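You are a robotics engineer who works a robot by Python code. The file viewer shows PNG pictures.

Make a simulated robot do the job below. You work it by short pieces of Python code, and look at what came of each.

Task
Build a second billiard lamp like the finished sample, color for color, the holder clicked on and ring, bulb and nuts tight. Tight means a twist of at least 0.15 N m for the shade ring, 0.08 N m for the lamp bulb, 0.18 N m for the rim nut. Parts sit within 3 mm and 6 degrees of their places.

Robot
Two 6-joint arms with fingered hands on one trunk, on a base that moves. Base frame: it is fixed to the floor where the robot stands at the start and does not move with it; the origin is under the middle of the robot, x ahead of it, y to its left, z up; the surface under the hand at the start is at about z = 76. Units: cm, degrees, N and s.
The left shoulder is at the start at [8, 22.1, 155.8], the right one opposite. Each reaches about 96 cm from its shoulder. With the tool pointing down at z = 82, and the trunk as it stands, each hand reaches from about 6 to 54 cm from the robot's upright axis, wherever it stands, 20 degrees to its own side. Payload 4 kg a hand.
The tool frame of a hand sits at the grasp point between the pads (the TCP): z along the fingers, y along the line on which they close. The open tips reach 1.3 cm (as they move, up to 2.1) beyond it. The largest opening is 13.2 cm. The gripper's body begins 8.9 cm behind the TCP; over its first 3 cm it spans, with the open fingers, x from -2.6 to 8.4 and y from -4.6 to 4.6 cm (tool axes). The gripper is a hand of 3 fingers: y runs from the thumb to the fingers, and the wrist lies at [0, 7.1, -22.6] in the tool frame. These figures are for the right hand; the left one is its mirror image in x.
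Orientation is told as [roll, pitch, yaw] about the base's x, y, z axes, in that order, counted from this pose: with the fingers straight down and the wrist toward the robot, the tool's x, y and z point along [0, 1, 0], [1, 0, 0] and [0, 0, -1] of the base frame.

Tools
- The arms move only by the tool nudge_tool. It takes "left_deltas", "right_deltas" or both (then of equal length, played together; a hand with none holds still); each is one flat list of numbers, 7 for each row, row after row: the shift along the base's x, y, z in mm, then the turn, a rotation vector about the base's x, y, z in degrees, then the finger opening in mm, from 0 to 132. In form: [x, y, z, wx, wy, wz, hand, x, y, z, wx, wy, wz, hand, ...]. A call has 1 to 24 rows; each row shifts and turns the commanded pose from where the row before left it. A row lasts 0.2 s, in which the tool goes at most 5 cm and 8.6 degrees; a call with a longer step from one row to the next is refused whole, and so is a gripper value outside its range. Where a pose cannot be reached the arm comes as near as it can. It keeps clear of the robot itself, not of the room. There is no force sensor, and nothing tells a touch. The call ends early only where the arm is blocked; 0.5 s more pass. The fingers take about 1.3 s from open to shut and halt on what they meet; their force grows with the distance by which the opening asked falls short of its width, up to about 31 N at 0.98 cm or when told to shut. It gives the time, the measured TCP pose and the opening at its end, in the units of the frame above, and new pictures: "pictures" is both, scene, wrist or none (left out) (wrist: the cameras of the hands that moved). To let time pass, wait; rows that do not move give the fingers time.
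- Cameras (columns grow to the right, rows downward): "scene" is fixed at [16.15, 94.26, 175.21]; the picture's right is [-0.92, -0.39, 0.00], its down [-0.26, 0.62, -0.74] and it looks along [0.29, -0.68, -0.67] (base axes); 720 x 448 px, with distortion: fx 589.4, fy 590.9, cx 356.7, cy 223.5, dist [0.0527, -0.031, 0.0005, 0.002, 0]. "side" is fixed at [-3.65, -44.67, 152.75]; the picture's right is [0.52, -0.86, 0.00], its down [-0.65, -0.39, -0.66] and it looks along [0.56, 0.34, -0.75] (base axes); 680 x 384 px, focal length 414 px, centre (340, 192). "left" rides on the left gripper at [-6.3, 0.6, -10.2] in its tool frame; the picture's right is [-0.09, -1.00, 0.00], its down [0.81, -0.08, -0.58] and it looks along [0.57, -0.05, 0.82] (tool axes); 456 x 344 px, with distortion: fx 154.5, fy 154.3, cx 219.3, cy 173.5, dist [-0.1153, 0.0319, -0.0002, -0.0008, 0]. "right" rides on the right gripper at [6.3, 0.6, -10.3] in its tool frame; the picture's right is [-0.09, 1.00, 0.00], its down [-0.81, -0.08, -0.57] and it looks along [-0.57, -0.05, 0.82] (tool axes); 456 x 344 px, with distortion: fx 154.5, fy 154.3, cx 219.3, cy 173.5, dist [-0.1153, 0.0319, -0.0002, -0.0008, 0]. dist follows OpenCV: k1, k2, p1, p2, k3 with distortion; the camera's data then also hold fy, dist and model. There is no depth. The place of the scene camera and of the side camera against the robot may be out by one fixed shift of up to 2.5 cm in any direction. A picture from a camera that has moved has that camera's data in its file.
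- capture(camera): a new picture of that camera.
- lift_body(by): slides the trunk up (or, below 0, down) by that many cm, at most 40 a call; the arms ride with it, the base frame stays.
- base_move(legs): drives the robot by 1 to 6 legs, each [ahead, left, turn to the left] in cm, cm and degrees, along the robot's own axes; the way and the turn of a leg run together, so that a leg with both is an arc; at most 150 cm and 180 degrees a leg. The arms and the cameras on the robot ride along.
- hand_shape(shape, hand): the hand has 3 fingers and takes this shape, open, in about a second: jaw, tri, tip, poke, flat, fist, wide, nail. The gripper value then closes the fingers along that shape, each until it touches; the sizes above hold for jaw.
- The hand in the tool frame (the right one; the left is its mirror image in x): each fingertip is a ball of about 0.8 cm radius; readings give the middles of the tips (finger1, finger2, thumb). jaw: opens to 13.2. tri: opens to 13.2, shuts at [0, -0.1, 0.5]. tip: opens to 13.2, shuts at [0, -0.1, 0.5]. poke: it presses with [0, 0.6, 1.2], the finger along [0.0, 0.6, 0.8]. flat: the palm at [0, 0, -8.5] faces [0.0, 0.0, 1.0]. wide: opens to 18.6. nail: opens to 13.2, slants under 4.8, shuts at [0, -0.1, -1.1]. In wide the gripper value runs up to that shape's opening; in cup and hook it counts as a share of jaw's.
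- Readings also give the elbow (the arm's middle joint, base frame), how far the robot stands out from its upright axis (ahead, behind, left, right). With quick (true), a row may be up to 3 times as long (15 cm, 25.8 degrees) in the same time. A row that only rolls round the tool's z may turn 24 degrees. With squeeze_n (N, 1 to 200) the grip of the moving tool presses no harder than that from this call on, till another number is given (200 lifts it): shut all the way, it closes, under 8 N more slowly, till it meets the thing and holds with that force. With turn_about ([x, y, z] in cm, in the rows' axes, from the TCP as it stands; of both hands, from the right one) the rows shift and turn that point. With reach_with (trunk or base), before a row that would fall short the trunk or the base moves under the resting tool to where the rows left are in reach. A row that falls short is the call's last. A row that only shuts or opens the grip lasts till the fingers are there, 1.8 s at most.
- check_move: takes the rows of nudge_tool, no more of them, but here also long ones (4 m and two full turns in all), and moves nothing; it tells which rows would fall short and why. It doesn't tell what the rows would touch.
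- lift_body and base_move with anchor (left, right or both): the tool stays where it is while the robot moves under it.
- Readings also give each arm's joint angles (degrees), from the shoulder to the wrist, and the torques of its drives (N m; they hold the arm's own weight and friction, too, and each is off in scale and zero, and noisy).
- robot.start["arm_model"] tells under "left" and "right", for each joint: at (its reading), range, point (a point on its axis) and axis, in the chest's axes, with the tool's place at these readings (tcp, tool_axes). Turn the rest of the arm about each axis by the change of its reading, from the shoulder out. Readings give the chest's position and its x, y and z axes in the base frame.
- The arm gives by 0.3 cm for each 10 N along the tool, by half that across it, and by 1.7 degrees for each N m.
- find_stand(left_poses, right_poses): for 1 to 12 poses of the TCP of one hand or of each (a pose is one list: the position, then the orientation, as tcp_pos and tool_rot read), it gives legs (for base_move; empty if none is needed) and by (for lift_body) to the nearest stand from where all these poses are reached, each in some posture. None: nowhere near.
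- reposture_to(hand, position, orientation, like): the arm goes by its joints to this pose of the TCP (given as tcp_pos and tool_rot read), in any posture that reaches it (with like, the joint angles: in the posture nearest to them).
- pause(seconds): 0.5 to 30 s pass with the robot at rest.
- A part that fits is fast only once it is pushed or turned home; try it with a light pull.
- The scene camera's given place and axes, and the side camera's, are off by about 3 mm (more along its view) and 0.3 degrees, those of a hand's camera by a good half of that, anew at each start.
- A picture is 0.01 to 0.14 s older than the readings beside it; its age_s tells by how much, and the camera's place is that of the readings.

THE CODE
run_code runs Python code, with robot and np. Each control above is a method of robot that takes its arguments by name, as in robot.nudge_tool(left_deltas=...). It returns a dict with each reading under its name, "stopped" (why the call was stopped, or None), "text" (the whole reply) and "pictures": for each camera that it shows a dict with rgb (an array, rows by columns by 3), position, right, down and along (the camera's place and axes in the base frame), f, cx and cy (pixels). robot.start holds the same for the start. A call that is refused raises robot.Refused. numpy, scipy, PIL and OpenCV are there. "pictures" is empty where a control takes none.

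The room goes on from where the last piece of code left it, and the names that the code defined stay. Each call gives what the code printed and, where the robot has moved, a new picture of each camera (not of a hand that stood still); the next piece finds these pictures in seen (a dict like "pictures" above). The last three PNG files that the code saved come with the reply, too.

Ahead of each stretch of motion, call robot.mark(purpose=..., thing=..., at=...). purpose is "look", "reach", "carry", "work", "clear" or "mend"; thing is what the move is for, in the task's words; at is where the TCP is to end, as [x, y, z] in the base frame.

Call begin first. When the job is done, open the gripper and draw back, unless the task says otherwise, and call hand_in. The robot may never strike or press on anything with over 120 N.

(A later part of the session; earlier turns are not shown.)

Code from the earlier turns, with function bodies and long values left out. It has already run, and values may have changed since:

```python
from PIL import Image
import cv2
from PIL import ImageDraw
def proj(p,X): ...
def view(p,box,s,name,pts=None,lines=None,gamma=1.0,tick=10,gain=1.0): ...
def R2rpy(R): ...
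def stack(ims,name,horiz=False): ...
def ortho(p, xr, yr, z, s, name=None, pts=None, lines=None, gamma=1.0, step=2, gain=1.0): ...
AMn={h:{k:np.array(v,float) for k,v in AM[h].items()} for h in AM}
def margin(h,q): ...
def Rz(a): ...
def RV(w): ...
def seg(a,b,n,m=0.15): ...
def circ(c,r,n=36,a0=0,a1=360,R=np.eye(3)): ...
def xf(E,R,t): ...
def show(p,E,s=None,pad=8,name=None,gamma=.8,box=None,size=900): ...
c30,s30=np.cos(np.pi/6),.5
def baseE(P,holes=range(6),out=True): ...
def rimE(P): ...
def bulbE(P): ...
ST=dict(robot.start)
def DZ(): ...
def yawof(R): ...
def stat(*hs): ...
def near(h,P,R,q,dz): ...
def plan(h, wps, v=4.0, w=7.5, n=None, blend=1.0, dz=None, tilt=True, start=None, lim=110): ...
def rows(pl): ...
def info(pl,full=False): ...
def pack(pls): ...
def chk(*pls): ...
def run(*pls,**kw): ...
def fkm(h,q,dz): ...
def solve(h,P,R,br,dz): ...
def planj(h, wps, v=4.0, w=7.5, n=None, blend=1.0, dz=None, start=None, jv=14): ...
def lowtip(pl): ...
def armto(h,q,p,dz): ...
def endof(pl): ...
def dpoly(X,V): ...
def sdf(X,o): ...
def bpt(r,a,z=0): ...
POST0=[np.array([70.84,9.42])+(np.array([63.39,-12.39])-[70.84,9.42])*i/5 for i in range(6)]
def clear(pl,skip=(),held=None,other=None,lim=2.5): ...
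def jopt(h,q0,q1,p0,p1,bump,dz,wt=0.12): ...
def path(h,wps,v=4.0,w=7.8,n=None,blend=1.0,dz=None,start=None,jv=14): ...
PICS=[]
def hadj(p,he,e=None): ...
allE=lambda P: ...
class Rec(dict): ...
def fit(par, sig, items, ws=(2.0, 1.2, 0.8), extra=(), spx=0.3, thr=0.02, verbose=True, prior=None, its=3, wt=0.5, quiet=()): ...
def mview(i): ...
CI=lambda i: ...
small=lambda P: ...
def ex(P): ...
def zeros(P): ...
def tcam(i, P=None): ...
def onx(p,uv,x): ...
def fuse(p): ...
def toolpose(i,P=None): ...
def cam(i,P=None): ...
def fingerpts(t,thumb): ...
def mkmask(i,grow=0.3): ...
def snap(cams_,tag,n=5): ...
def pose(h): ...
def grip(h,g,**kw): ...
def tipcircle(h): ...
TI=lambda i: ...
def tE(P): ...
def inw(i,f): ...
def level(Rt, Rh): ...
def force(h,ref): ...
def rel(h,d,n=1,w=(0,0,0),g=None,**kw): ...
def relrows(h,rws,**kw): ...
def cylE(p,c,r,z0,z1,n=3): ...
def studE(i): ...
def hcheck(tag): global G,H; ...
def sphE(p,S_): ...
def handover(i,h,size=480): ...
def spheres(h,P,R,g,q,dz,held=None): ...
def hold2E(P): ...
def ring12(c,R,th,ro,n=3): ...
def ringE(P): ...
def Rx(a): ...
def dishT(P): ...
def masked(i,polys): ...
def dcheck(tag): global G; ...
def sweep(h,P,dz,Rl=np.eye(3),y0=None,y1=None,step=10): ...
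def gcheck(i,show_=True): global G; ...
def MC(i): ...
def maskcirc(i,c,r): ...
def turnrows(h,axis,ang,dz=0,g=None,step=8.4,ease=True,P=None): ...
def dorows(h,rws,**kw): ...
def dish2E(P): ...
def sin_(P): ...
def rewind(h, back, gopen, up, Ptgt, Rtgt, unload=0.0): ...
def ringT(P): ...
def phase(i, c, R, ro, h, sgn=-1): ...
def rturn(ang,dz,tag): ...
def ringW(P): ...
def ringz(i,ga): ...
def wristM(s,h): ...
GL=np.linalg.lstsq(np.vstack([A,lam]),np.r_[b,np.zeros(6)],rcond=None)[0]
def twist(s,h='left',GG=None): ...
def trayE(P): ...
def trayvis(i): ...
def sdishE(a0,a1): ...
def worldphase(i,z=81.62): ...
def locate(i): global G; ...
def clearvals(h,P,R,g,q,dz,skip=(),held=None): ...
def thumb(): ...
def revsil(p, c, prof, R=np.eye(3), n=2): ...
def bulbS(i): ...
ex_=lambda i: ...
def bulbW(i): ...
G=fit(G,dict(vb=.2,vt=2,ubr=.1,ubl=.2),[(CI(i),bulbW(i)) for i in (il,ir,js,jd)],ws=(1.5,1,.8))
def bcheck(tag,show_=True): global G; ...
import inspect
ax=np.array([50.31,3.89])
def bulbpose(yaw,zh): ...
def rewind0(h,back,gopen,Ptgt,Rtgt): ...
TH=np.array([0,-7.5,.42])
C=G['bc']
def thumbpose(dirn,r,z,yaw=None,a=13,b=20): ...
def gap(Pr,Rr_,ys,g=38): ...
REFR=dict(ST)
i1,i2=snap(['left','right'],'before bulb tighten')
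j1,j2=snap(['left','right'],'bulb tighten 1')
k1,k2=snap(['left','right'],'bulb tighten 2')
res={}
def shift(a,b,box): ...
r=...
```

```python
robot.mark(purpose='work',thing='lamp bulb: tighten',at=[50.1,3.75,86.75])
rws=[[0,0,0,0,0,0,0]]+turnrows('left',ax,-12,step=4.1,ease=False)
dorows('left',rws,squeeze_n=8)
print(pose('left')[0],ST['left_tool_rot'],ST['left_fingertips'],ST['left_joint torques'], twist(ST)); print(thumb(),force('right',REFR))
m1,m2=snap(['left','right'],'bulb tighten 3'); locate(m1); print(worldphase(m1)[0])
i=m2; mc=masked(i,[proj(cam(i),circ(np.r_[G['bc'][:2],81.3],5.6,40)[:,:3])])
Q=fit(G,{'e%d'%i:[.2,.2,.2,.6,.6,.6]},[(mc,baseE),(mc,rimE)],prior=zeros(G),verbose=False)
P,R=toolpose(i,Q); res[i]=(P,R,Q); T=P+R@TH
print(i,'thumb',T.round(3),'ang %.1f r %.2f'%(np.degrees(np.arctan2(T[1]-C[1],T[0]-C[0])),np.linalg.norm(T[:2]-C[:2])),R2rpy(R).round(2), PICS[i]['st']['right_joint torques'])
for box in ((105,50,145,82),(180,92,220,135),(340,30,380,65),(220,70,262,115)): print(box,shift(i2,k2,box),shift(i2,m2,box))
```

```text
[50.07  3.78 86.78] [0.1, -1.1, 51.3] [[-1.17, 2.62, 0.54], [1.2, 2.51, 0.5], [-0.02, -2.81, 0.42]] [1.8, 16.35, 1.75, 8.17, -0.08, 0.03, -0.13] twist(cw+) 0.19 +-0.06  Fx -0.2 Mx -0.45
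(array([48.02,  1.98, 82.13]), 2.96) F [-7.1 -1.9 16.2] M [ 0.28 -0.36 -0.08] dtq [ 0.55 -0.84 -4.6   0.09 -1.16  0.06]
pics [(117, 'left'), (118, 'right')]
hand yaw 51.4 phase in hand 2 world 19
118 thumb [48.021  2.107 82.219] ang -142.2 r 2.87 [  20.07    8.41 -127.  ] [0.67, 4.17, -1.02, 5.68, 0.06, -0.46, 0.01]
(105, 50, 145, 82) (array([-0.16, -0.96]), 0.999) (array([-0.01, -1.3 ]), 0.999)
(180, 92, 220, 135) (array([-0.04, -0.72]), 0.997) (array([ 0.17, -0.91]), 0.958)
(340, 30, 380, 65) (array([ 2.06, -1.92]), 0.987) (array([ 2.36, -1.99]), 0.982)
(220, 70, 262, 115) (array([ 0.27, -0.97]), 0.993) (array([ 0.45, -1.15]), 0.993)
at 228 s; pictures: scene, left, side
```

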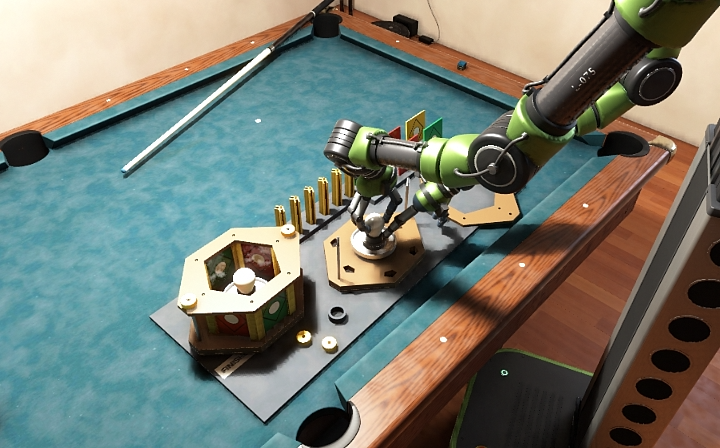

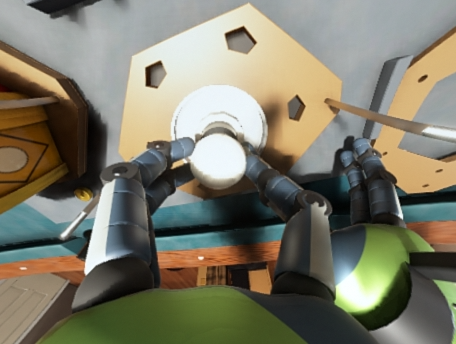

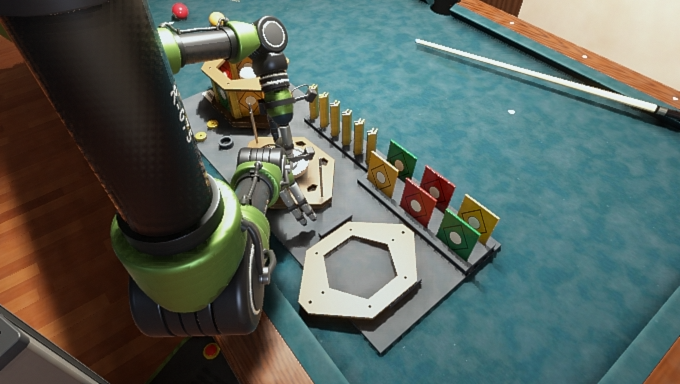

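```python
print(np.round(POST0,2))
print([(i,p['cam'],p.get('tag')) for i,p in enumerate(PICS) if p['cam'] in('left','right')])
for i in (42,):
    p=cam(i); print(toolpose(i)[0],R2rpy(toolpose(i)[1]),p['position'])
    uv=proj(p,np.c_[np.array(POST0)[:,:2],np.full(6,87.9)]); print(uv.round(0))
    view(p,(0,0,456,344),2.5,'a.png',pts=uv,tick=50)
```

```text
[[ 70.84   9.42]
 [ 69.35   5.06]
 [ 67.86   0.7 ]
 [ 66.37  -3.67]
 [ 64.88  -8.03]
 [ 63.39 -12.39]]
[(2, 'left', 'start'), (3, 'right', 'start'), (4, 'left', 'high'), (5, 'right', 'high'), (6, 'left', 'pre holder'), (7, 'right', 'pre holder'), (10, 'left', 'at holder'), (11, 'left', 'holder gripped'), (12, 'left', 'holder over stud'), (15, 'left', 'holder aligned'), (16, 'left', 'holder pressed 1'), (17, 'left', 'holder pressed 2'), (18, 'left', 'holder pressed 3'), (19, 'left', 'holder pulled'), (20, 'left', 'holder released'), (21, 'left', 'over ring and dish'), (22, 'right', 'over ring and dish'), (25, 'left', 'down at ring and dish'), (26, 'right', 'down at ring and dish'), (29, 'left', 'ring and dish gripped'), (30, 'right', 'ring and dish gripped'), (31, 'left', 'ring and dish lifted'), (32, 'right', 'ring and dish lifted'), (33, 'right', 'dish over holder'), (36, 'right', 'dish started'), (37, 'right', 'dish down'), (38, 'right', 'dish released'), (39, 'right', 'trunk up'), (40, 'left', 'trunk up'), (41, 'left', 'ring over holder'), (42, 'right', 'ring over holder'), (45, 'left', 'ring started'), (46, 'left', 'ring started 2'), (47, 'left', 'ring at thread'), (48, 'left', 'ring turn 1'), (49, 'left', 'ring turn 2'), (50, 'left', 'ring regrip open'), (51, 'left', 'ring regripped'), (52, 'left', 'ring turn 3'), (53, 'left', 'ring turn 4'), (54, 'left', 'ring regripped 2'), (55, 'left', 'ring turn 5'), (56, 'left',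 'ring turn 6'), (57, 'left', 'ring regripped 3'), (58, 'left', 'ring turn 7'), (59, 'left', 'ring turn 8'), (60, 'left', 'ring turn 9'), (61, 'left', 'ring open'), (62, 'left', 'ring open 2'), (63, 'left', 'ring regripped 4'), (64, 'left', 'ring turn 10'), (65, 'left', 'ring turn 3N'), (66, 'left', 'ring pulled'), (67, 'left', 'stack pressed'), (68, 'left', 'holder neck gripped'), (69, 'left', 'holder neck turned'), (70, 'left', 'thumb over holder'), (71, 'right', 'thumb over holder'), (73, 'left', 'ring held'), (74, 'left', 'ring tighten'), (75, 'left', 'ring tighten'), (76, 'left', 'ring tighten 3'), (77, 'left', 'ring tighten 4'), (78, 'left', 'ring tighten 5'), (79, 'left', 'ring done'), (80, 'right', 'ring done'), (81, 'left', 'at bulb'), (82, 'left', 'bulb gripped'), (83, 'left', 'bulb over holder'), (84, 'right', 'bulb over holder'), (87, 'left', 'bulb at bore'), (88, 'right', 'bulb at bore'), (90, 'left', 'bulb in bore'), (91, 'right', 'bulb in bore'), (93, 'left', 'bulb in bore again'), (94, 'right', 'bulb in bore again'), (96, 'left', 'bulb lower'), (97, 'right', 'bulb lower'), (99, 'left', 'bulb stroke 1'), (100, 'right', 'bulb stroke 1'), (102, 'left', 'bulb stroke 2'), (103, 'right', 'bulb stroke 2'), (105, 'left', 'bulb stroke 3'), (106, 'right', 'bulb stroke 3'), (108, 'left', 'thumb over ring'), (109, 'right', 'thumb over ring'), (111, 'left', 'before bulb tighten'), (112, 'right', 'before bulb tighten'), (113, 'left', 'bulb tighten 1'), (114, 'right', 'bulb tighten 1'), (115, 'left', 'bulb tighten 2'), (116, 'right', 'bulb tighten 2'), (117, 'left', 'bulb tighten 3'), (118, 'right', 'bulb tighten 3')]
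[ 63.58341981 -12.13792123  94.47911039] [  -0.14102016    0.14704262 -108.92398151] [ 69.38661912 -14.91665179 105.05956582]
[[ 52. 152.]
 [ 82. 149.]
 [112. 145.]
 [145. 141.]
 [182. 137.]
 [221. 134.]]
at 228 s; pictures: a.png
```

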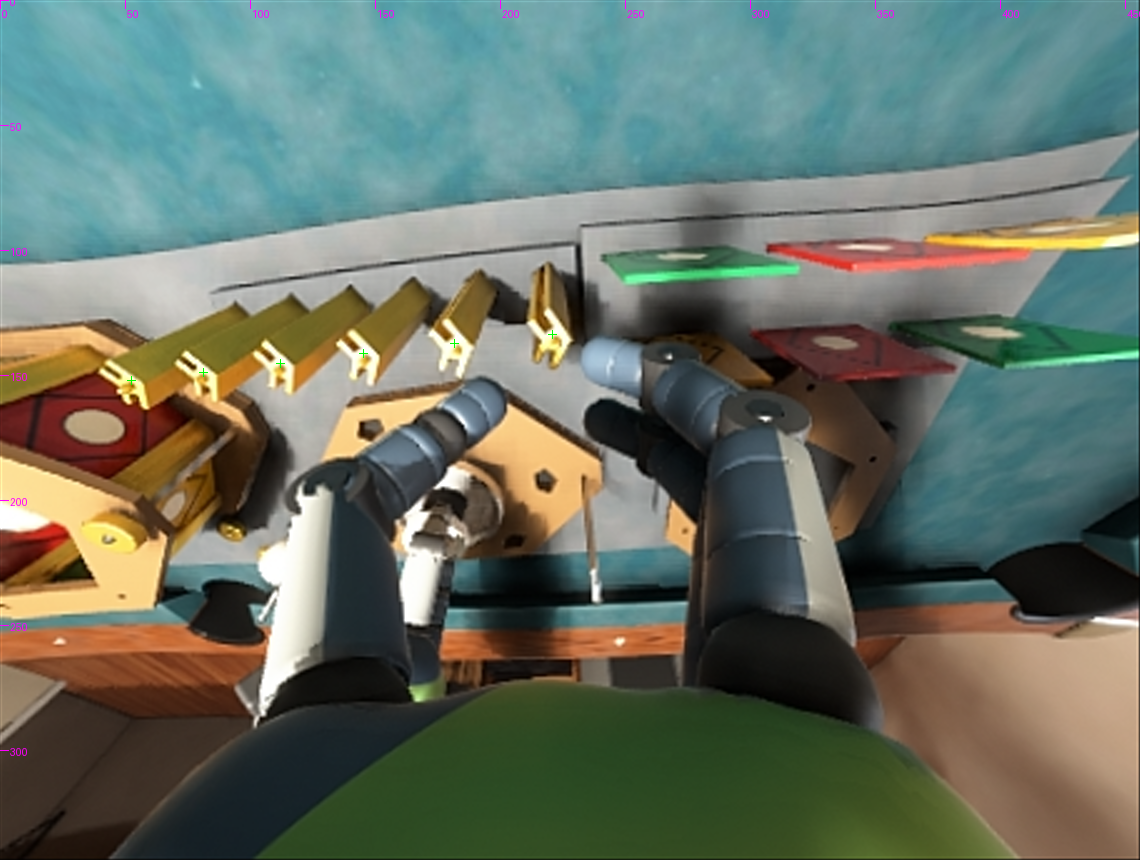

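```python
ims=[]
for i in (42,105,102):
    p=cam(i); row=[]
    for k in ((5,4,3) if i==42 else (3,4,2)):
        c=np.array(POST0[k]); 
        row.append(ortho(p,(c[0]-2.4,c[0]+2.4),(c[1]-2.4,c[1]+2.4),87.9,85,None,step=1,gamma=1.6))
    ims.append(stack(row,None,True))
stack(ims,'a.png')
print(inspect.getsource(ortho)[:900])
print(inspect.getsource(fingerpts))
```

```text
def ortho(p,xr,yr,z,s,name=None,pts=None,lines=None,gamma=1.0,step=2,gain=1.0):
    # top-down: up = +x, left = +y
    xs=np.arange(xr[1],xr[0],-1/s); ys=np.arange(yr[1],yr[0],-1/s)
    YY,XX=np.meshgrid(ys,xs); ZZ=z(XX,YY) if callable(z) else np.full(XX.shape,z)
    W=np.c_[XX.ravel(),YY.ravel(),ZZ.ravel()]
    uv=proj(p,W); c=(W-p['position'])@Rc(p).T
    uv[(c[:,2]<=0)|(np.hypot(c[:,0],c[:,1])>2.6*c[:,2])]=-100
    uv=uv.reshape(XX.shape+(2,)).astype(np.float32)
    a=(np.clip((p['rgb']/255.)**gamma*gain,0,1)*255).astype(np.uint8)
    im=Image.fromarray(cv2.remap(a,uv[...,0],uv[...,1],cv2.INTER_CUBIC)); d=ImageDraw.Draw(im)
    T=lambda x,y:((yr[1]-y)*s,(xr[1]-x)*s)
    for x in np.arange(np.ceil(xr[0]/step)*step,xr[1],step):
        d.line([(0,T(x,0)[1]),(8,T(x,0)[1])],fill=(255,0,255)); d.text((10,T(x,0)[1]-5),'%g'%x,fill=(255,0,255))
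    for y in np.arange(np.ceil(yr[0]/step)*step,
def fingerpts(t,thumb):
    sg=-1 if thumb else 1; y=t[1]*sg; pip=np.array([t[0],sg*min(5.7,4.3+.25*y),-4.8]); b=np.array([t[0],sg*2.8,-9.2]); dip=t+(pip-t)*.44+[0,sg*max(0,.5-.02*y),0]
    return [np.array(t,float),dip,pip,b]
at 228 s; pictures: a.png
```

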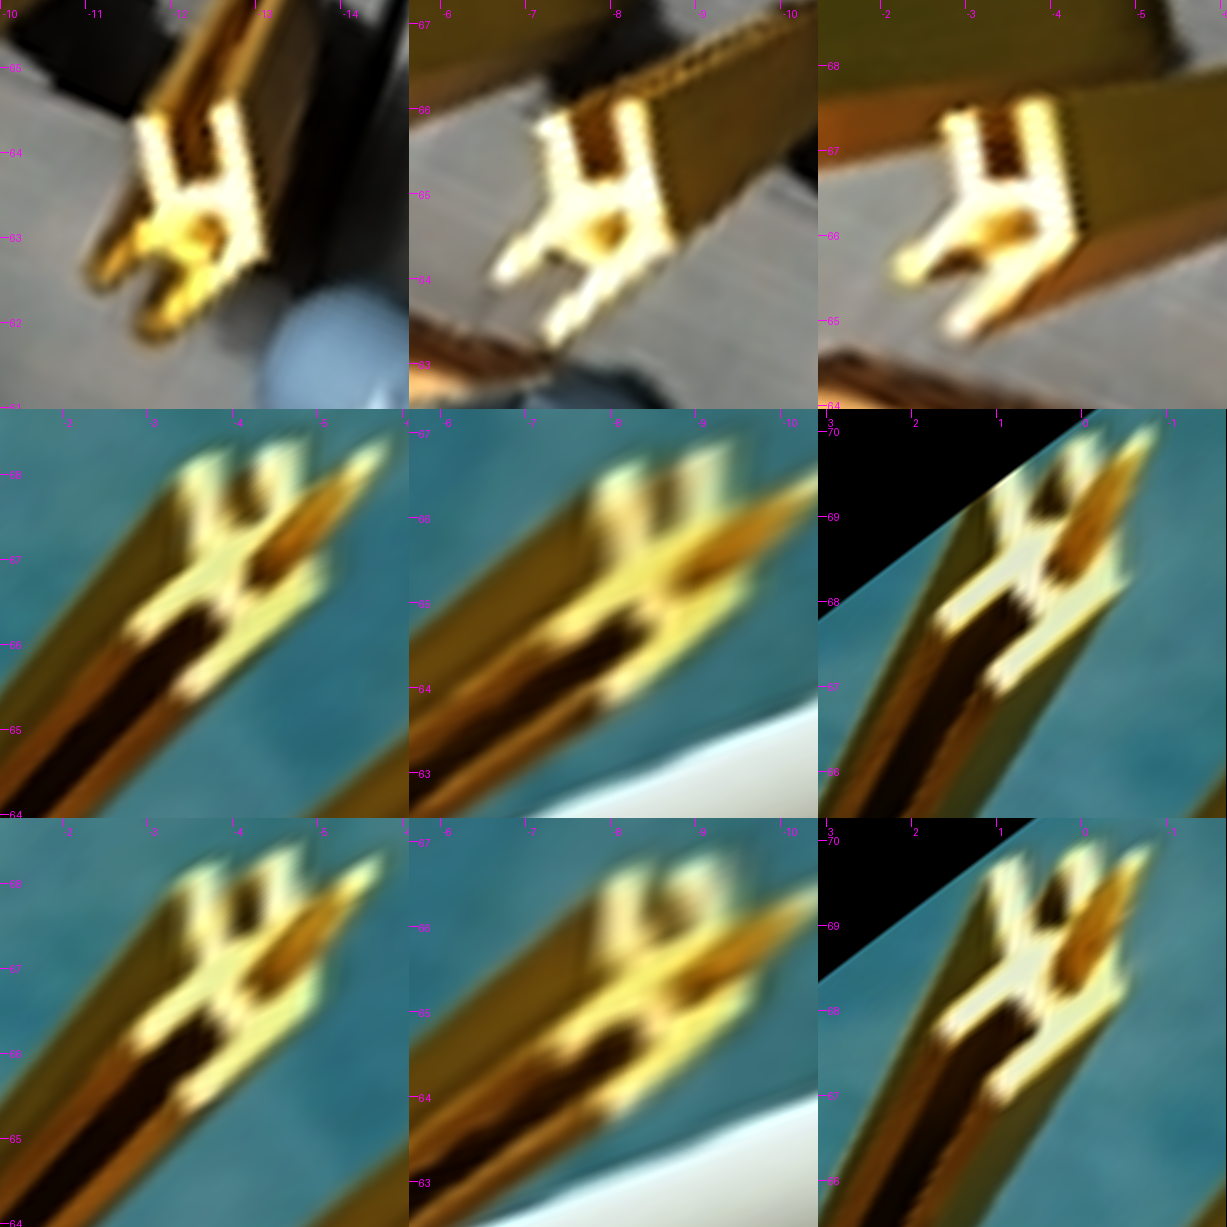

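```python
def chev(l,w,sw,sd):
    # outline of the top face, u = apex direction
    d=np.array([-s30,c30,0]); n=np.array([c30,s30,0])
    half=[d*l+n*w,d*l+n*sw,d*sd+n*sw,d*sd-n*sw,d*l-n*sw,d*l-n*w]
    mir=[v*[1,-1,1] for v in half[::-1]]
    return np.array([[w/c30,0,0]]+half+[[-w/c30,0,0]]+mir)
def postR(v): return RV([v[3],v[4],0])@Rz(v[2])
def postE(P,key,camp,zr=(-9.6,-1.5),top=True,nv=8,foot=False):
    # key: [x,y,apex direction,tilt x,tilt y,z of the shoulder]
    v=P[key]; R=postR(v); t=np.array([v[0],v[1],v[5]]); V=chev(P['pl'],P['pw'],P['psw'],P['psd']); E=[]
    if top:
        for a in range(len(V)):
            b=V[(a+1)%len(V)]; L=np.linalg.norm(V0[a]-V0[(a+1)%len(V)])
            if L>.7: E.append(seg(V[a],b,4 if L>1.2 else 2,.25))
    # the two outermost upright edges, as the camera sees them
    v0=G[key]; c=(camp-np.array([v0[0],v0[1],v0[5]]))@postR(v0); H=[0,1,6,8,13]
    ang=[np.arctan2(np.cross(-c[:2],V0[a,:2]-c[:2]),(-c[:2])@(V0[a,:2]-c[:2])) for a in H]
    for a in (H[int(np.argmin(ang))],H[int(np.argmax(ang))]): E.append(seg(V[a]+[0,0,zr[0]],V[a]+[0,0,zr[1]],nv,0.0))
    return xf(np.vstack(E),R,t)
G.update(pl=1.38,pw=.57,psw=.27,psd=.55); V0=chev(1.38,.57,.27,.55)
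for k in range(6): G['p%d'%k]=np.r_[POST0[k][:2],-108.9,0,0,87.9]
for i in (93,99,102,105,108): print(i,cam(i)['position'].round(1))
ims=[]
for i in (42,105,96,108):
    p=cam(i); E=np.vstack([postE(G,'p%d'%k,p['position']) for k in range(6)]); ims.append(show(p,E,size=700))
stack([ims[0],stack(ims[1:],None,True)],'a.png')
```

```text
93 [54.3  9.  98.5]
99 [50.6 10.4 97.8]
102 [51.3 10.2 97.5]
105 [51.3 10.2 97. ]
108 [53.6  9.3 97. ]
at 228 s; pictures: a.png
```

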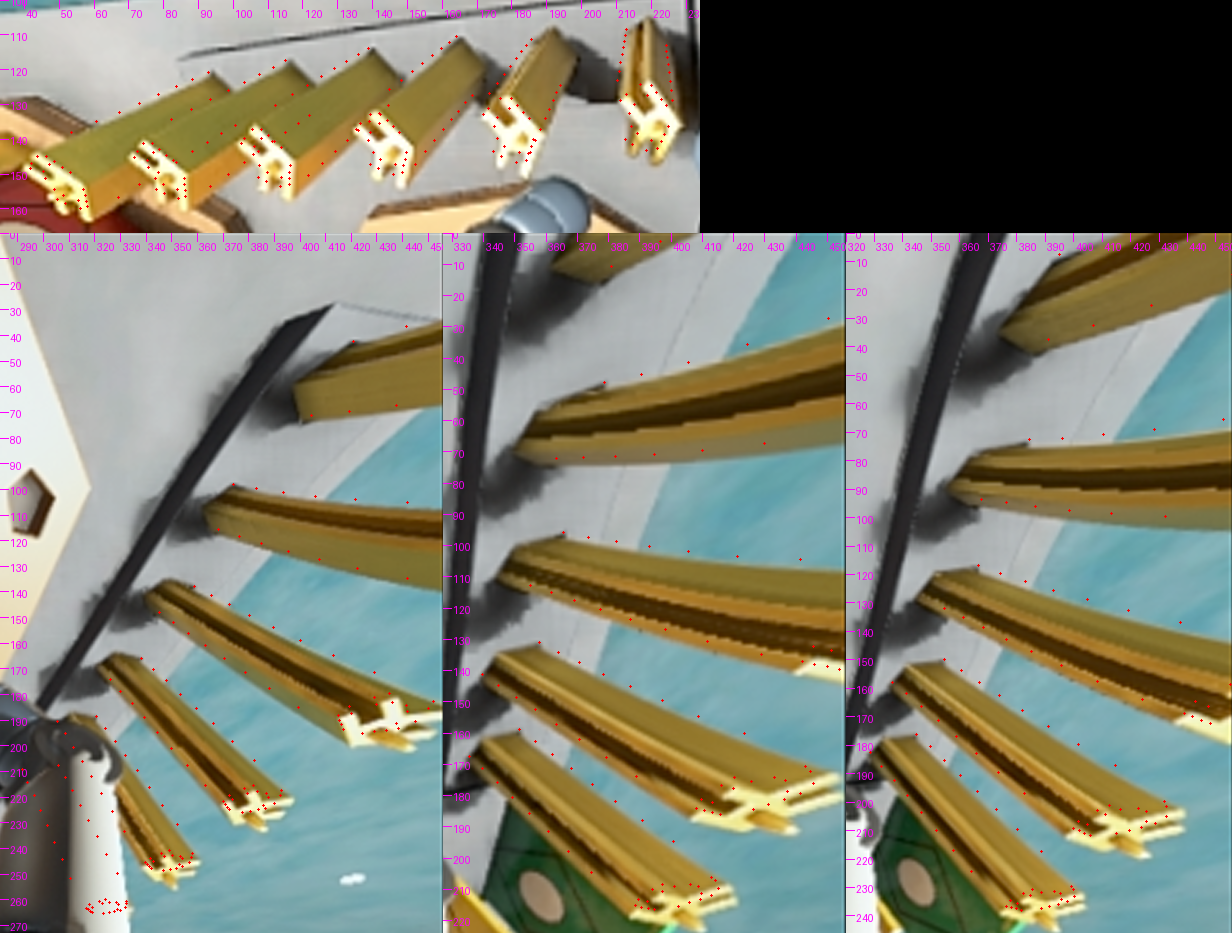

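```python
def postsE(i,ks=range(6),**kw):
    cp=cam(i)['position']; return lambda P:np.vstack([postE(P,'p%d'%k,cp,**kw) for k in ks])
pics=[42,96,99,105,108,111,87,83]
for i in (108,111): 
    if not np.any(G['e%d'%i]): locate(i)
sig={'p%d'%k:[.2,.2,4,1.5,1.5,.15] for k in range(6)}; sig.update(pl=.1,pw=.05,psw=.05,psd=.1)
Q=fit(G,sig,[(CI(i),postsE(i)) for i in pics],ws=(3.5,2.5,1.5,1.,.8))
ims=[]
for i in (42,105,96,108):
    p=cam(i); ims.append(show(p,postsE(i)(Q),size=700))
stack([ims[0],stack(ims[1:],None,True)],'a.png')
```

```text
n,med: 168:0.18 80:0.12 76:0.13 85:0.17 81:0.12 86:0.12 86:0.18 92:0.15
   p0 [ 7.0680e+01  9.2700e+00 -1.0945e+02 -3.0000e-02  6.2000e-01  8.8120e+01] +- [0.04 0.06 1.72 0.48 0.41 0.05]
   p1 [ 6.9180e+01  4.9200e+00 -1.1108e+02 -5.0000e-02  2.9000e-01  8.8100e+01] +- [0.03 0.02 0.92 0.18 0.34 0.03]
   p2 [  67.7     0.55 -109.4     0.39    0.73   88.14] +- [0.02 0.02 0.72 0.19 0.29 0.01]
   p3 [  66.18   -3.75 -110.79    0.39    0.53   88.04] +- [0.02 0.02 0.5  0.31 0.29 0.02]
   p4 [  64.62   -8.01 -116.6     0.94    0.62   88.02] +- [0.02 0.02 0.69 0.75 0.55 0.02]
   p5 [  63.18  -12.48 -123.13   -0.81   -0.65   87.93] +- [0.02 0.02 0.51 0.34 0.2  0.01]
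   pl 1.438 +- [0.01]
   pw 0.567 +- [0.]
   psw 0.273 +- [0.01]
   psd 0.545 +- [0.1]
at 228 s; pictures: a.png
```

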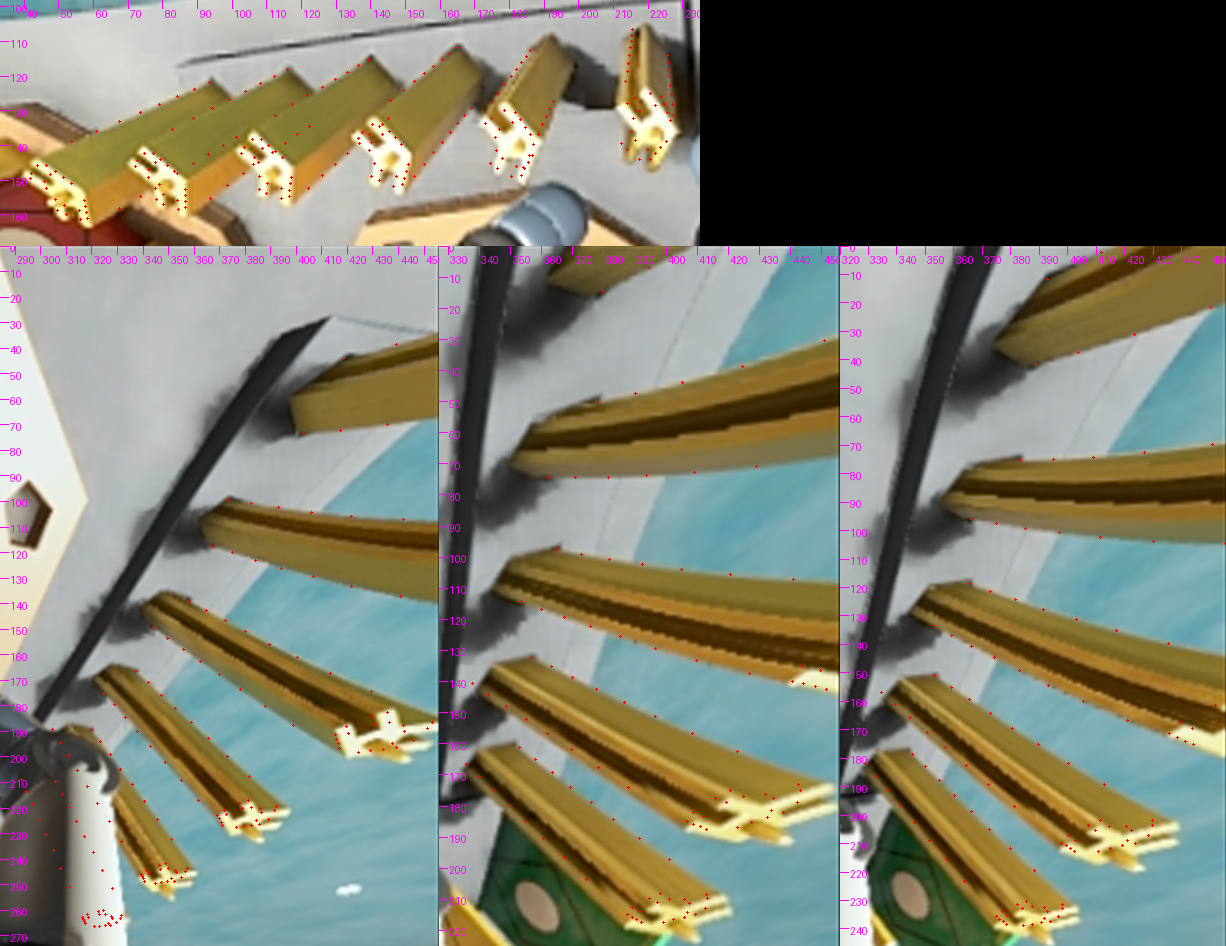

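```python
sig={'p%d'%k:[.2,.2,1e-3,.15,.15,.03] for k in range(6)}
for k in range(6): G['p%d'%k]=np.r_[Q['p%d'%k][:2],-108.9,0,0,88.03]
G=fit(G,sig,[(CI(i),postsE(i)) for i in pics],ws=(1.5,1.,.8),verbose=False)
for k in range(6): print(G['p%d'%k].round(2))
SD=[14.6,74.6,134.6,-165.4,-105.4,-45.4]
SOC=[np.r_[C[:2],0]+Rz(a)@[G['rv'],0,0] for a in SD]
def mg(h,P,yaw,dz):
    q=solve(h,P,yaw,0,dz); return (-99,0,0) if q is None else (margin(h,q),q[6],q[3])
dzs=list(range(3,-28,-3))
print('dz      ',' '.join('%4d'%d for d in dzs))
for h in ('left','right'):
    print(h)
    for k in range(6):
        for nm,y in (('A',-108.9),('D+',161.1),('D-',-18.9)):
            v=[min(mg(h,np.r_[G['p%d'%k][:2],z],y,d)[0] for z in (87.4,94)) for d in dzs]
            print(' p%d %-3s '%(k,nm),' '.join('   .' if x<0 else '%4d'%x for x in v), ' j7',round(mg(h,np.r_[G['p%d'%k][:2],90],y,-18)[1]))
    for s,a in enumerate(SD):
        for nm,y in (('A',a),('D+',a-90),('D-',a+90)):
            v=[min(mg(h,np.r_[SOC[s][:2],z],y,d)[0] for z in (88.4,93)) for d in dzs]
            print(' s%4d%-2s'%(a,nm),' '.join('   .' if x<0 else '%4d'%x for x in v), ' j7',round(mg(h,np.r_[SOC[s][:2],90],y,-12)[1]))
```

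```text
[ 7.070e+01  9.320e+00 -1.089e+02 -4.000e-02  3.000e-02  8.806e+01]
[ 6.921e+01  4.920e+00 -1.089e+02 -1.300e-01  8.000e-02  8.808e+01]
[ 6.766e+01  5.900e-01 -1.089e+02  5.000e-02 -0.000e+00  8.807e+01]
[ 6.619e+01 -3.730e+00 -1.089e+02 -4.000e-02  1.400e-01  8.806e+01]
[ 6.467e+01 -8.090e+00 -1.089e+02  1.300e-01 -6.000e-02  8.806e+01]
[ 6.319e+01 -1.249e+01 -1.089e+02  8.000e-02 -1.100e-01  8.806e+01]
dz          3    0   -3   -6   -9  -12  -15  -18  -21  -24  -27
left
 p0 A       .    .    .    .    .   20   20   17   13   10    7  j7 -94
 p0 D+      .    .    3    2    1    1    0    0    .    .    .  j7 171
 p0 D-      .    .    .    .    .    .    .    .    .    .    .  j7 0
 p1 A       .    .    .    .    .   19   18   14   11    8    5  j7 -90
 p1 D+      .    .    .    .    .    .    .    .    .    .    .  j7 176
 p1 D-      .    .    .    .    .    .    .    .    .    .    .  j7 0
 p2 A       .    .    .    .    .    .   16   12    9    6    3  j7 -87
 p2 D+      .    .    .    .    .    .    .    .    .    .    .  j7 -179
 p2 D-      .    .    .    .    .    .    .    .    .    .    .  j7 0
 p3 A       .    .    .    .    .    .   14   11    7    4    1  j7 -83
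 p3 D+      .    .    .    .    .    .    .    .    .    .    .  j7 -174
 p3 D-      .    .    .    .    .    .    .    .    .    .    .  j7 0
 p4 A       .    .    .    .    .    .    .   10    6    3    0  j7 -78
 p4 D+      .    .    6    5    4    3    2    2    1    1    0  j7 -169
 p4 D-      .    .    .    .    .    .    .    .    .    .    .  j7 0
 p5 A       .    .    .    .    .    .    .    .    6    3    0  j7 -71
 p5 D+      .    .    .   11    9    8    7    6    6    5    4  j7 -164
 p5 D-      .    .    .    .    .    .    .    .    .    .    .  j7 0
 s  14A     .    .    .    .    .    .    .    .    .    .    .  j7 35
 s  14D+    .    .    8    3    .    .    .    .    .    .    .  j7 -62
 s  14D-   41   43   39   35   31   27   24   20   16   13    9  j7 116
 s  74A    22   17   13   10    6    2    .    .    .    .    .  j7 89
 s  74D+    .    .    .    .    .    .    .    .    .    .    .  j7 -5
 s  74D-    .    .    .    .    .    .    .    .    .    .    .  j7 175
 s 134A    34   31   29   27   25   23   21   18   15   13   10  j7 146
 s 134D+    5    1    .    .    .    .    .    .    .    .    .  j7 72
 s 134D-   38   34   30   26   22   18   14   10    6    1    .  j7 -114
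 s-165A    48   44   40   36   32   27   23   18   14    9    5  j7 -128
 s-165D+   50   46   42   38   33   29   24   20   15   10    6  j7 131
 s-165D-    .    .    .    .    .    .    .    .    .    .    .  j7 -54
 s-105A    16   11    7    3    .    .    .    .    .    .    .  j7 -76
 s-105D+   21   19   18   16   15   13   12   11   10    8    7  j7 -157
 s-105D-    .    .    .    .    .    .    .    .    .    .    .  j7 24
 s -45A     .    .    .    .    .    .    .    .    .    .    .  j7 -20
 s -45D+   26   37   33   29   25   21   17   14   11    7    4  j7 -104
 s -45D-    .    .   15   10    5    2    .    .    .    .    .  j7 73
right
 p0 A       .    .    .    .    .    .   12   31   39   36   32  j7 124
 p0 D+      .    .    .    .    .    .    .   30   38   35   32  j7 -123
 p0 D-      .    .    .    .    .    .    .    .    .    .    .  j7 0
 p1 A       .    .    .    .    .   31   41   37   33   30   26  j7 125
 p1 D+      .    .    .    .   18   34   41   39   35   31   28  j7 -130
 p1 D-      .    .    .    .    .    .    .    .    .    .    .  j7 0
 p2 A       .    .    .   24   38   39   35   31   28   25   21  j7 124
 p2 D+      .    .    .   32   41   38   36   34   32   28   25  j7 -135
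 p2 D-      .    .    .    .    .    .    .    .    .    .    .  j7 0
 p3 A       .    .   27   41   38   34   31   27   23   20   17  j7 123
 p3 D+      .   19   38   38   36   33   31   29   28   26   23  j7 -140
 p3 D-      .    .    .    .    .    .    .    .    .    .    .  j7 38
 p4 A       .   26   41   38   34   30   26   23   19   16   13  j7 121
 p4 D+     23   38   35   33   31   29   27   25   23   22   20  j7 -144
 p4 D-      .    .    .    .    .    .    .    .    .    .    .  j7 37
 p5 A      18   38   38   34   30   26   22   19   15   12    9  j7 119
 p5 D+     35   32   30   28   26   24   22   21   19   18   16  j7 -149
 p5 D-      .    .    .    .    .    .    .    .    .    .    .  j7 35
 s  14A     .    .    .    .    .    .    .    .    .    .    .  j7 0
 s  14D+    .    .   30   30   26   22   19   15   12    9    6  j7 98
 s  14D-    .    .    .   10   12    8    4    1    .    .    .  j7 -73
 s  74A     .    .    .    .    .    .    .    .    .    .    .  j7 -37
 s  74D+    .    .    .    .    1    .    .    .    .    .    .  j7 54
 s  74D-   27   41   44   40   36   32   28   25   21   17   14  j7 -120
 s 134A    27   22   18   15   11    7    4    1    .    .    .  j7 -93
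 s 134D+    .    .    .    .    .    .    .    .    .    .    .  j7 -2
 s 134D-    .    .    .    .    .    .    .    .    .    .    .  j7 178
 s-165A    24   22   20   19   17   15   14   12   11    9    8  j7 -155
 s-165D+   10    6    2    .    .    .    .    .    .    .    .  j7 -77
 s-165D-   34   30   26   22   19   15   11    7    3    0    .  j7 109
 s-105A    46   42   38   34   30   25   21   17   13    9    5  j7 124
 s-105D+   46   43   40   38   35   32   28   23   19   14   10  j7 -136
 s-105D-    0    .    .    .    .    .    .    .    .    .    .  j7 48
 s -45A     .   15    9    5    1    .    .    .    .    .    .  j7 70
 s -45D+   28   25   23   21   19   18   16   15   14   12   11  j7 152
 s -45D-    .    .    .    .    .    .    .    .    .    .    .  j7 -27
at 228 s; pictures: none, as the robot has not moved
```

```python
from scipy.optimize import linprog
Vc=chev(1.38,.56,.27,.55)[:,:2]
Bd=np.vstack([Vc[a]+(Vc[(a+1)%len(Vc)]-Vc[a])*np.linspace(0,1,60)[:,None] for a in range(len(Vc))])
def contacts(th,x0,r=.8):
    # tool y at th degrees from the apex direction; post's vertex at tool x = x0 (x axis = y turned by -90)
    ey=np.array([np.cos(np.radians(th)),np.sin(np.radians(th))]); ex=np.array([ey[1],-ey[0]])
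    X=Bd@ex+x0; Y=Bd@ey; out=[]
    for xf_,sg in ((1.2,1),(-1.2,1),(0,-1)):
        d=r*r-(X-xf_)**2; ok=d>0
        if not ok.any(): return None
        yy=np.where(ok,sg*Y+np.sqrt(np.maximum(d,0)),-9); j=yy.argmax(); c=np.array([xf_,sg*yy[j]]); p=np.array([X[j],Y[j]])
        out.append((c,p,(p-c)/r))
    return out
def needmu(cs):
    # least friction that lets the three closing forces (1/2,1/2,1) stand
    for mu in (0,.05,.1,.15,.2,.3,.4,.5,.6,.7,.8):
        cols=[]
        for k,(c,p,n) in enumerate(cs):
            t=np.array([-n[1],n[0]])
            for sg in (1,-1):
                f=n+sg*mu*t; e=np.zeros(5); e[k]=abs(1)*f[1]*(-1 if k<2 else 1); e[3]=f[0]; e[4]=p[0]*f[1]-p[1]*f[0]; cols.append(e)
        if linprog(np.zeros(6),A_eq=np.array(cols).T,b_eq=[.5,.5,1,0,0],bounds=(0,None)).status==0: return mu
    return 9
xs=np.arange(-1.0,1.01,.1)
print('th   ',' '.join('%4.1f'%x for x in xs))
for th in range(0,181,6):
    row=[]
    for x0 in xs:
        cs=contacts(th,x0)
        if cs is None: row.append('   .')
        else:
            m=needmu(cs); U=(cs[0][0][1]+cs[1][0][1])/2-cs[2][0][1]; row.append('%d/%02d'%(min(9,round(m*10)),round(U*10)))
    print('%4d '%th,' '.join(row))
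```

```text
th    -1.0 -0.9 -0.8 -0.7 -0.6 -0.5 -0.4 -0.3 -0.2 -0.1 -0.0  0.1  0.2  0.3  0.4  0.5  0.6  0.7  0.8  0.9  1.0
   0  4/27 2/28 0/28 2/28 4/28 6/27 6/27 7/26 8/26 9/25 9/24 9/25 8/26 7/26 6/27 6/27 4/28 2/28 0/28 2/28 4/27
   6  6/27 4/28 2/28 1/28 3/28 5/28 7/28 9/27 9/27 9/26 9/26 9/25 6/25 6/25 5/26 5/27 4/27 4/28 4/28 4/28 6/27
  12  9/25 6/27 4/28 2/28 2/29 3/29 5/29 7/29 9/28 9/28 9/27 9/27 9/26 9/25 4/26 3/26 3/27 4/27 5/27 6/27 8/27
  18     . 9/26 6/27 4/28 3/28 4/29 5/29 5/30 8/30 9/30 9/29 9/29 9/28 9/28 9/27 3/26 3/27 4/27 5/27 7/27 9/26
  24     .    . 9/25 7/27 5/28 4/29 5/29 6/30 6/31 8/31 9/31 9/31 9/31 9/30 9/30 9/28 9/27 3/26 6/26 9/26 9/25
  30     .    .    . 9/25 8/27 6/28 6/29 6/30 7/31 8/32 9/32 9/33 9/33 9/33 9/33 9/31 9/30 9/28 7/26 9/25    .
  36     .    .    .    . 8/25 7/26 7/28 7/30 8/31 9/32 9/34 9/35 7/35 8/35 9/35 9/34 9/33 9/31 9/28 9/24 8/19
  42     .    .    .    .    . 8/25 8/27 8/29 9/31 9/33 9/34 6/36 4/36 4/36 5/36 7/35 9/34 9/33 9/31 9/25 9/21
  48     .    .    .    .    .    . 9/25 9/28 9/30 9/33 6/35 4/36 2/36 0/37 2/36 3/36 5/35 7/34 9/32 9/29 9/26
  54     .    .    .    .    .    .    . 8/24 8/29 7/34 4/35 2/36 2/36 3/36 4/36 4/36 5/35 5/34 8/32 9/31 9/29
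  60     .    .    .    .    .    .    .    .    . 6/35 5/35 4/36 3/36 3/36 5/35 4/35 5/34 3/33 5/33 7/32 9/30
  66     .    .    .    .    .    .    .    .    . 4/35 2/36 2/35 3/35 5/35 3/34 4/34 2/33 2/33 2/33 4/32 7/31
  72     .    .    .    .    .    .    .    . 5/35 2/36 1/36 2/35 2/35 3/35 7/34 2/34 1/34 3/33 4/33 4/33 5/31
  78     .    .    .    .    .    .    .    . 4/35 2/35 1/36 2/35 2/35 5/35 4/35 6/35 9/34 2/34 3/34 5/33    .
  84     .    .    .    .    .    .    .    . 6/34 4/35 3/35 4/35 3/36 4/36 6/36 7/36 8/36 9/35 9/34    .    .
  90     .    .    .    .    .    .    .    . 9/33 6/34 5/35 3/36 3/36 3/37 5/37 7/37 9/37 9/37    .    .    .
  96     .    .    .    .    .    .    .    . 9/31 9/33 8/34 5/35 4/37 4/38 3/38 4/39 5/39 9/31 9/30    .    .
 102     .    .    .    .    .    .    .    . 9/28 9/31 9/33 8/35 6/37 3/39 1/39 2/39 5/33 5/32 7/32 9/30    .
 108     .    .    .    .    .    .    .    . 9/26 9/29 9/33 9/35 7/38 5/39 4/39 1/33 2/33 3/33 4/33 6/32 9/29
 114     .    .    .    .    .    .    .    .    . 9/29 8/34 7/36 8/37 9/36 3/33 3/33 2/33 3/33 4/33 5/32 6/31
 120     .    .    .    .    .    .    .    .    . 8/33 9/34 9/35 4/31 4/31 5/32 6/32 6/33 5/33 5/33 5/32 7/31
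 126     .    .    .    .    .    .    . 7/31 7/32 7/33 8/32 4/30 4/30 5/31 5/31 5/31 5/32 6/32 6/32 8/32 3/31
 132     .    .    .    .    .    . 5/31 6/31 6/32 6/30 3/29 3/30 4/30 3/30 3/30 4/31 5/31 6/31 2/31 3/31 5/31
 138     .    .    .    .    . 4/30 5/31 5/30 5/29 2/29 2/29 2/29 2/30 2/30 3/30 4/30 2/30 2/31 3/31 3/31 5/30
 144     .    .    .    . 6/30 4/30 3/29 4/29 3/29 3/29 3/29 3/29 2/30 2/30 5/30 2/30 0/31 0/31 2/30 3/30 6/29
 150     .    .    . 9/28 8/29 5/29 5/28 5/29 5/29 5/29 4/29 2/30 7/30 5/30 3/31 2/31 2/31 2/31 3/30 6/29    .
 156     .    . 9/26 9/27 9/28 5/28 6/29 7/29 6/30 5/30 9/30 7/31 6/31 5/31 4/31 3/31 2/31 4/30 6/30 9/28 9/23
 162     . 9/23 9/25 9/26 7/27 6/28 6/29 5/30 9/30 9/31 8/31 7/32 6/32 5/32 4/32 3/31 4/31 6/30 9/28 8/25 9/23
 168  9/20 9/22 9/24 9/26 8/27 6/28 5/29 9/31 9/32 8/32 7/33 6/33 6/33 5/32 5/32 4/31 6/30 9/29 9/27 9/24 9/22
 174  9/21 8/22 8/24 8/26 8/27 9/29 8/30 8/32 7/33 5/33 3/33 4/33 5/33 6/32 6/32 7/31 9/29 9/27 9/25 9/24 9/22
 180  9/21 9/23 9/25 9/26 9/28 8/30 7/31 5/32 3/33 2/34 0/34 2/34 3/33 5/32 7/31 8/30 9/28 9/26 9/25 9/23 9/21
at 228 s; pictures: none, as the robot has not moved
```

```python
def drawg(th,x0):
    im=Image.new('RGB',(300,330),'white'); d=ImageDraw.Draw(im); T=lambda p:(150+p[0]*45,165-p[1]*45)
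    ey=np.array([np.cos(np.radians(th)),np.sin(np.radians(th))]); ex=np.array([ey[1],-ey[0]])
    d.polygon([T((v@ex+x0,v@ey)) for v in Vc],fill=(220,180,40)); cs=contacts(th,x0)
    for c,p,n in cs: a=T(c-[.8,-.8]); b=T(c+[.8,-.8]); d.ellipse([a,b],outline='blue'); d.line([T(c),T(p)],fill='red')
    r=np.array([3.2,0]); r=np.array([r@ex+x0,r@ey]); d.ellipse([T(r-[.3,-.3]),T(r+[.3,-.3])],fill='black')
    d.text((3,3),'th %d x0 %.2f mu %.2f  y %s'%(th,x0,needmu(cs),[round(float(c[0][1]),2) for c in cs]),fill='black'); return im
cands=[(0,0),(-69,-.6),(-69,-.2),(-90,-.2),(-111,-.55),(-135,-.15),(-141,-.1),(-144,-.6)]
stack([stack([drawg(*c) for c in cands[:4]],None,True),stack([drawg(*c) for c in cands[4:]],None,True)],'a.png')
print(AMn['right']['range'])
dzs=[0,-3,-6,-9,-12,-15,-18]
for th in (-69,-111,-140):
    print('th',th)
    for k in (5,4,3,2,1):
        v=[min(mg('right',np.r_[G['p%d'%k][:2],z],-108.9+th,d)[0] for z in (87.4,94)) for d in dzs]
        print(' p%d    '%(k),' '.join('   .' if x<0 else '%4d'%x for x in v), ' j7',round(mg('right',np.r_[G['p%d'%k][:2],90],-108.9+th,-18)[1]))
    for s in (0,1,4):
        a=SD[s]; v=[min(mg('right',np.r_[SOC[s][:2],z],a+th,d)[0] for z in (88.4,93)) for d in dzs]
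        print(' s%4d '%(a),' '.join('   .' if x<0 else '%4d'%x for x in v), ' j7',round(mg('right',np.r_[SOC[s][:2],90],a+th,-12)[1]))
```

```text
[[-107.  107.]
 [ -66.  124.]
 [   0.    0.]
 [   2.  147.]
 [-164.  164.]
 [-115.  115.]
 [-172.  172.]]
th -69
 p5        3    2    2    1    1    0    0  j7 -171
 p4       10    8    7    6    5    5    4  j7 -167
 p3       16   14   12   11   10    9    8  j7 -162
 p2        .   20   18   16   15   13   12  j7 -158
 p1        .    .    .   21   19   18   16  j7 -153
 s  14     .    .   20   16   12    8    4  j7 80
 s  74     .    .    .    .    .    .    .  j7 33
 s-105    17   15   14   13   11   10    9  j7 -159
th -111
 p5       43   44   40   36   32   28   24  j7 -129
 p4       29   42   40   36   32   28   24  j7 -124
 p3        .   23   38   37   33   29   25  j7 -119
 p2        .    .    .   31   34   30   27  j7 -114
 p1        .    .    .    .    .   29   30  j7 -108
 s  14    31   43   41   37   33   29   26  j7 118
 s  74     .    .   14    9    5    1    .  j7 74
 s-105    37   33   29   25   21   17   13  j7 -117
th -140
 p5       24   28   24   20   17   13   10  j7 -104
 p4        .   18   25   21   17   13   10  j7 -99
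 p3        .    .    .   22   18   14   11  j7 -93
 p2        .    .    .    .    .   17   13  j7 -87
 p1        .    .    .    .    .    .    .  j7 -75
 s  14    31   28   25   23   22   20   19  j7 148
 s  74    26   32   28   24   20   16   13  j7 99
 s-105    19   15   12    8    4    1    .  j7 -94
at 228 s; pictures: a.png
```

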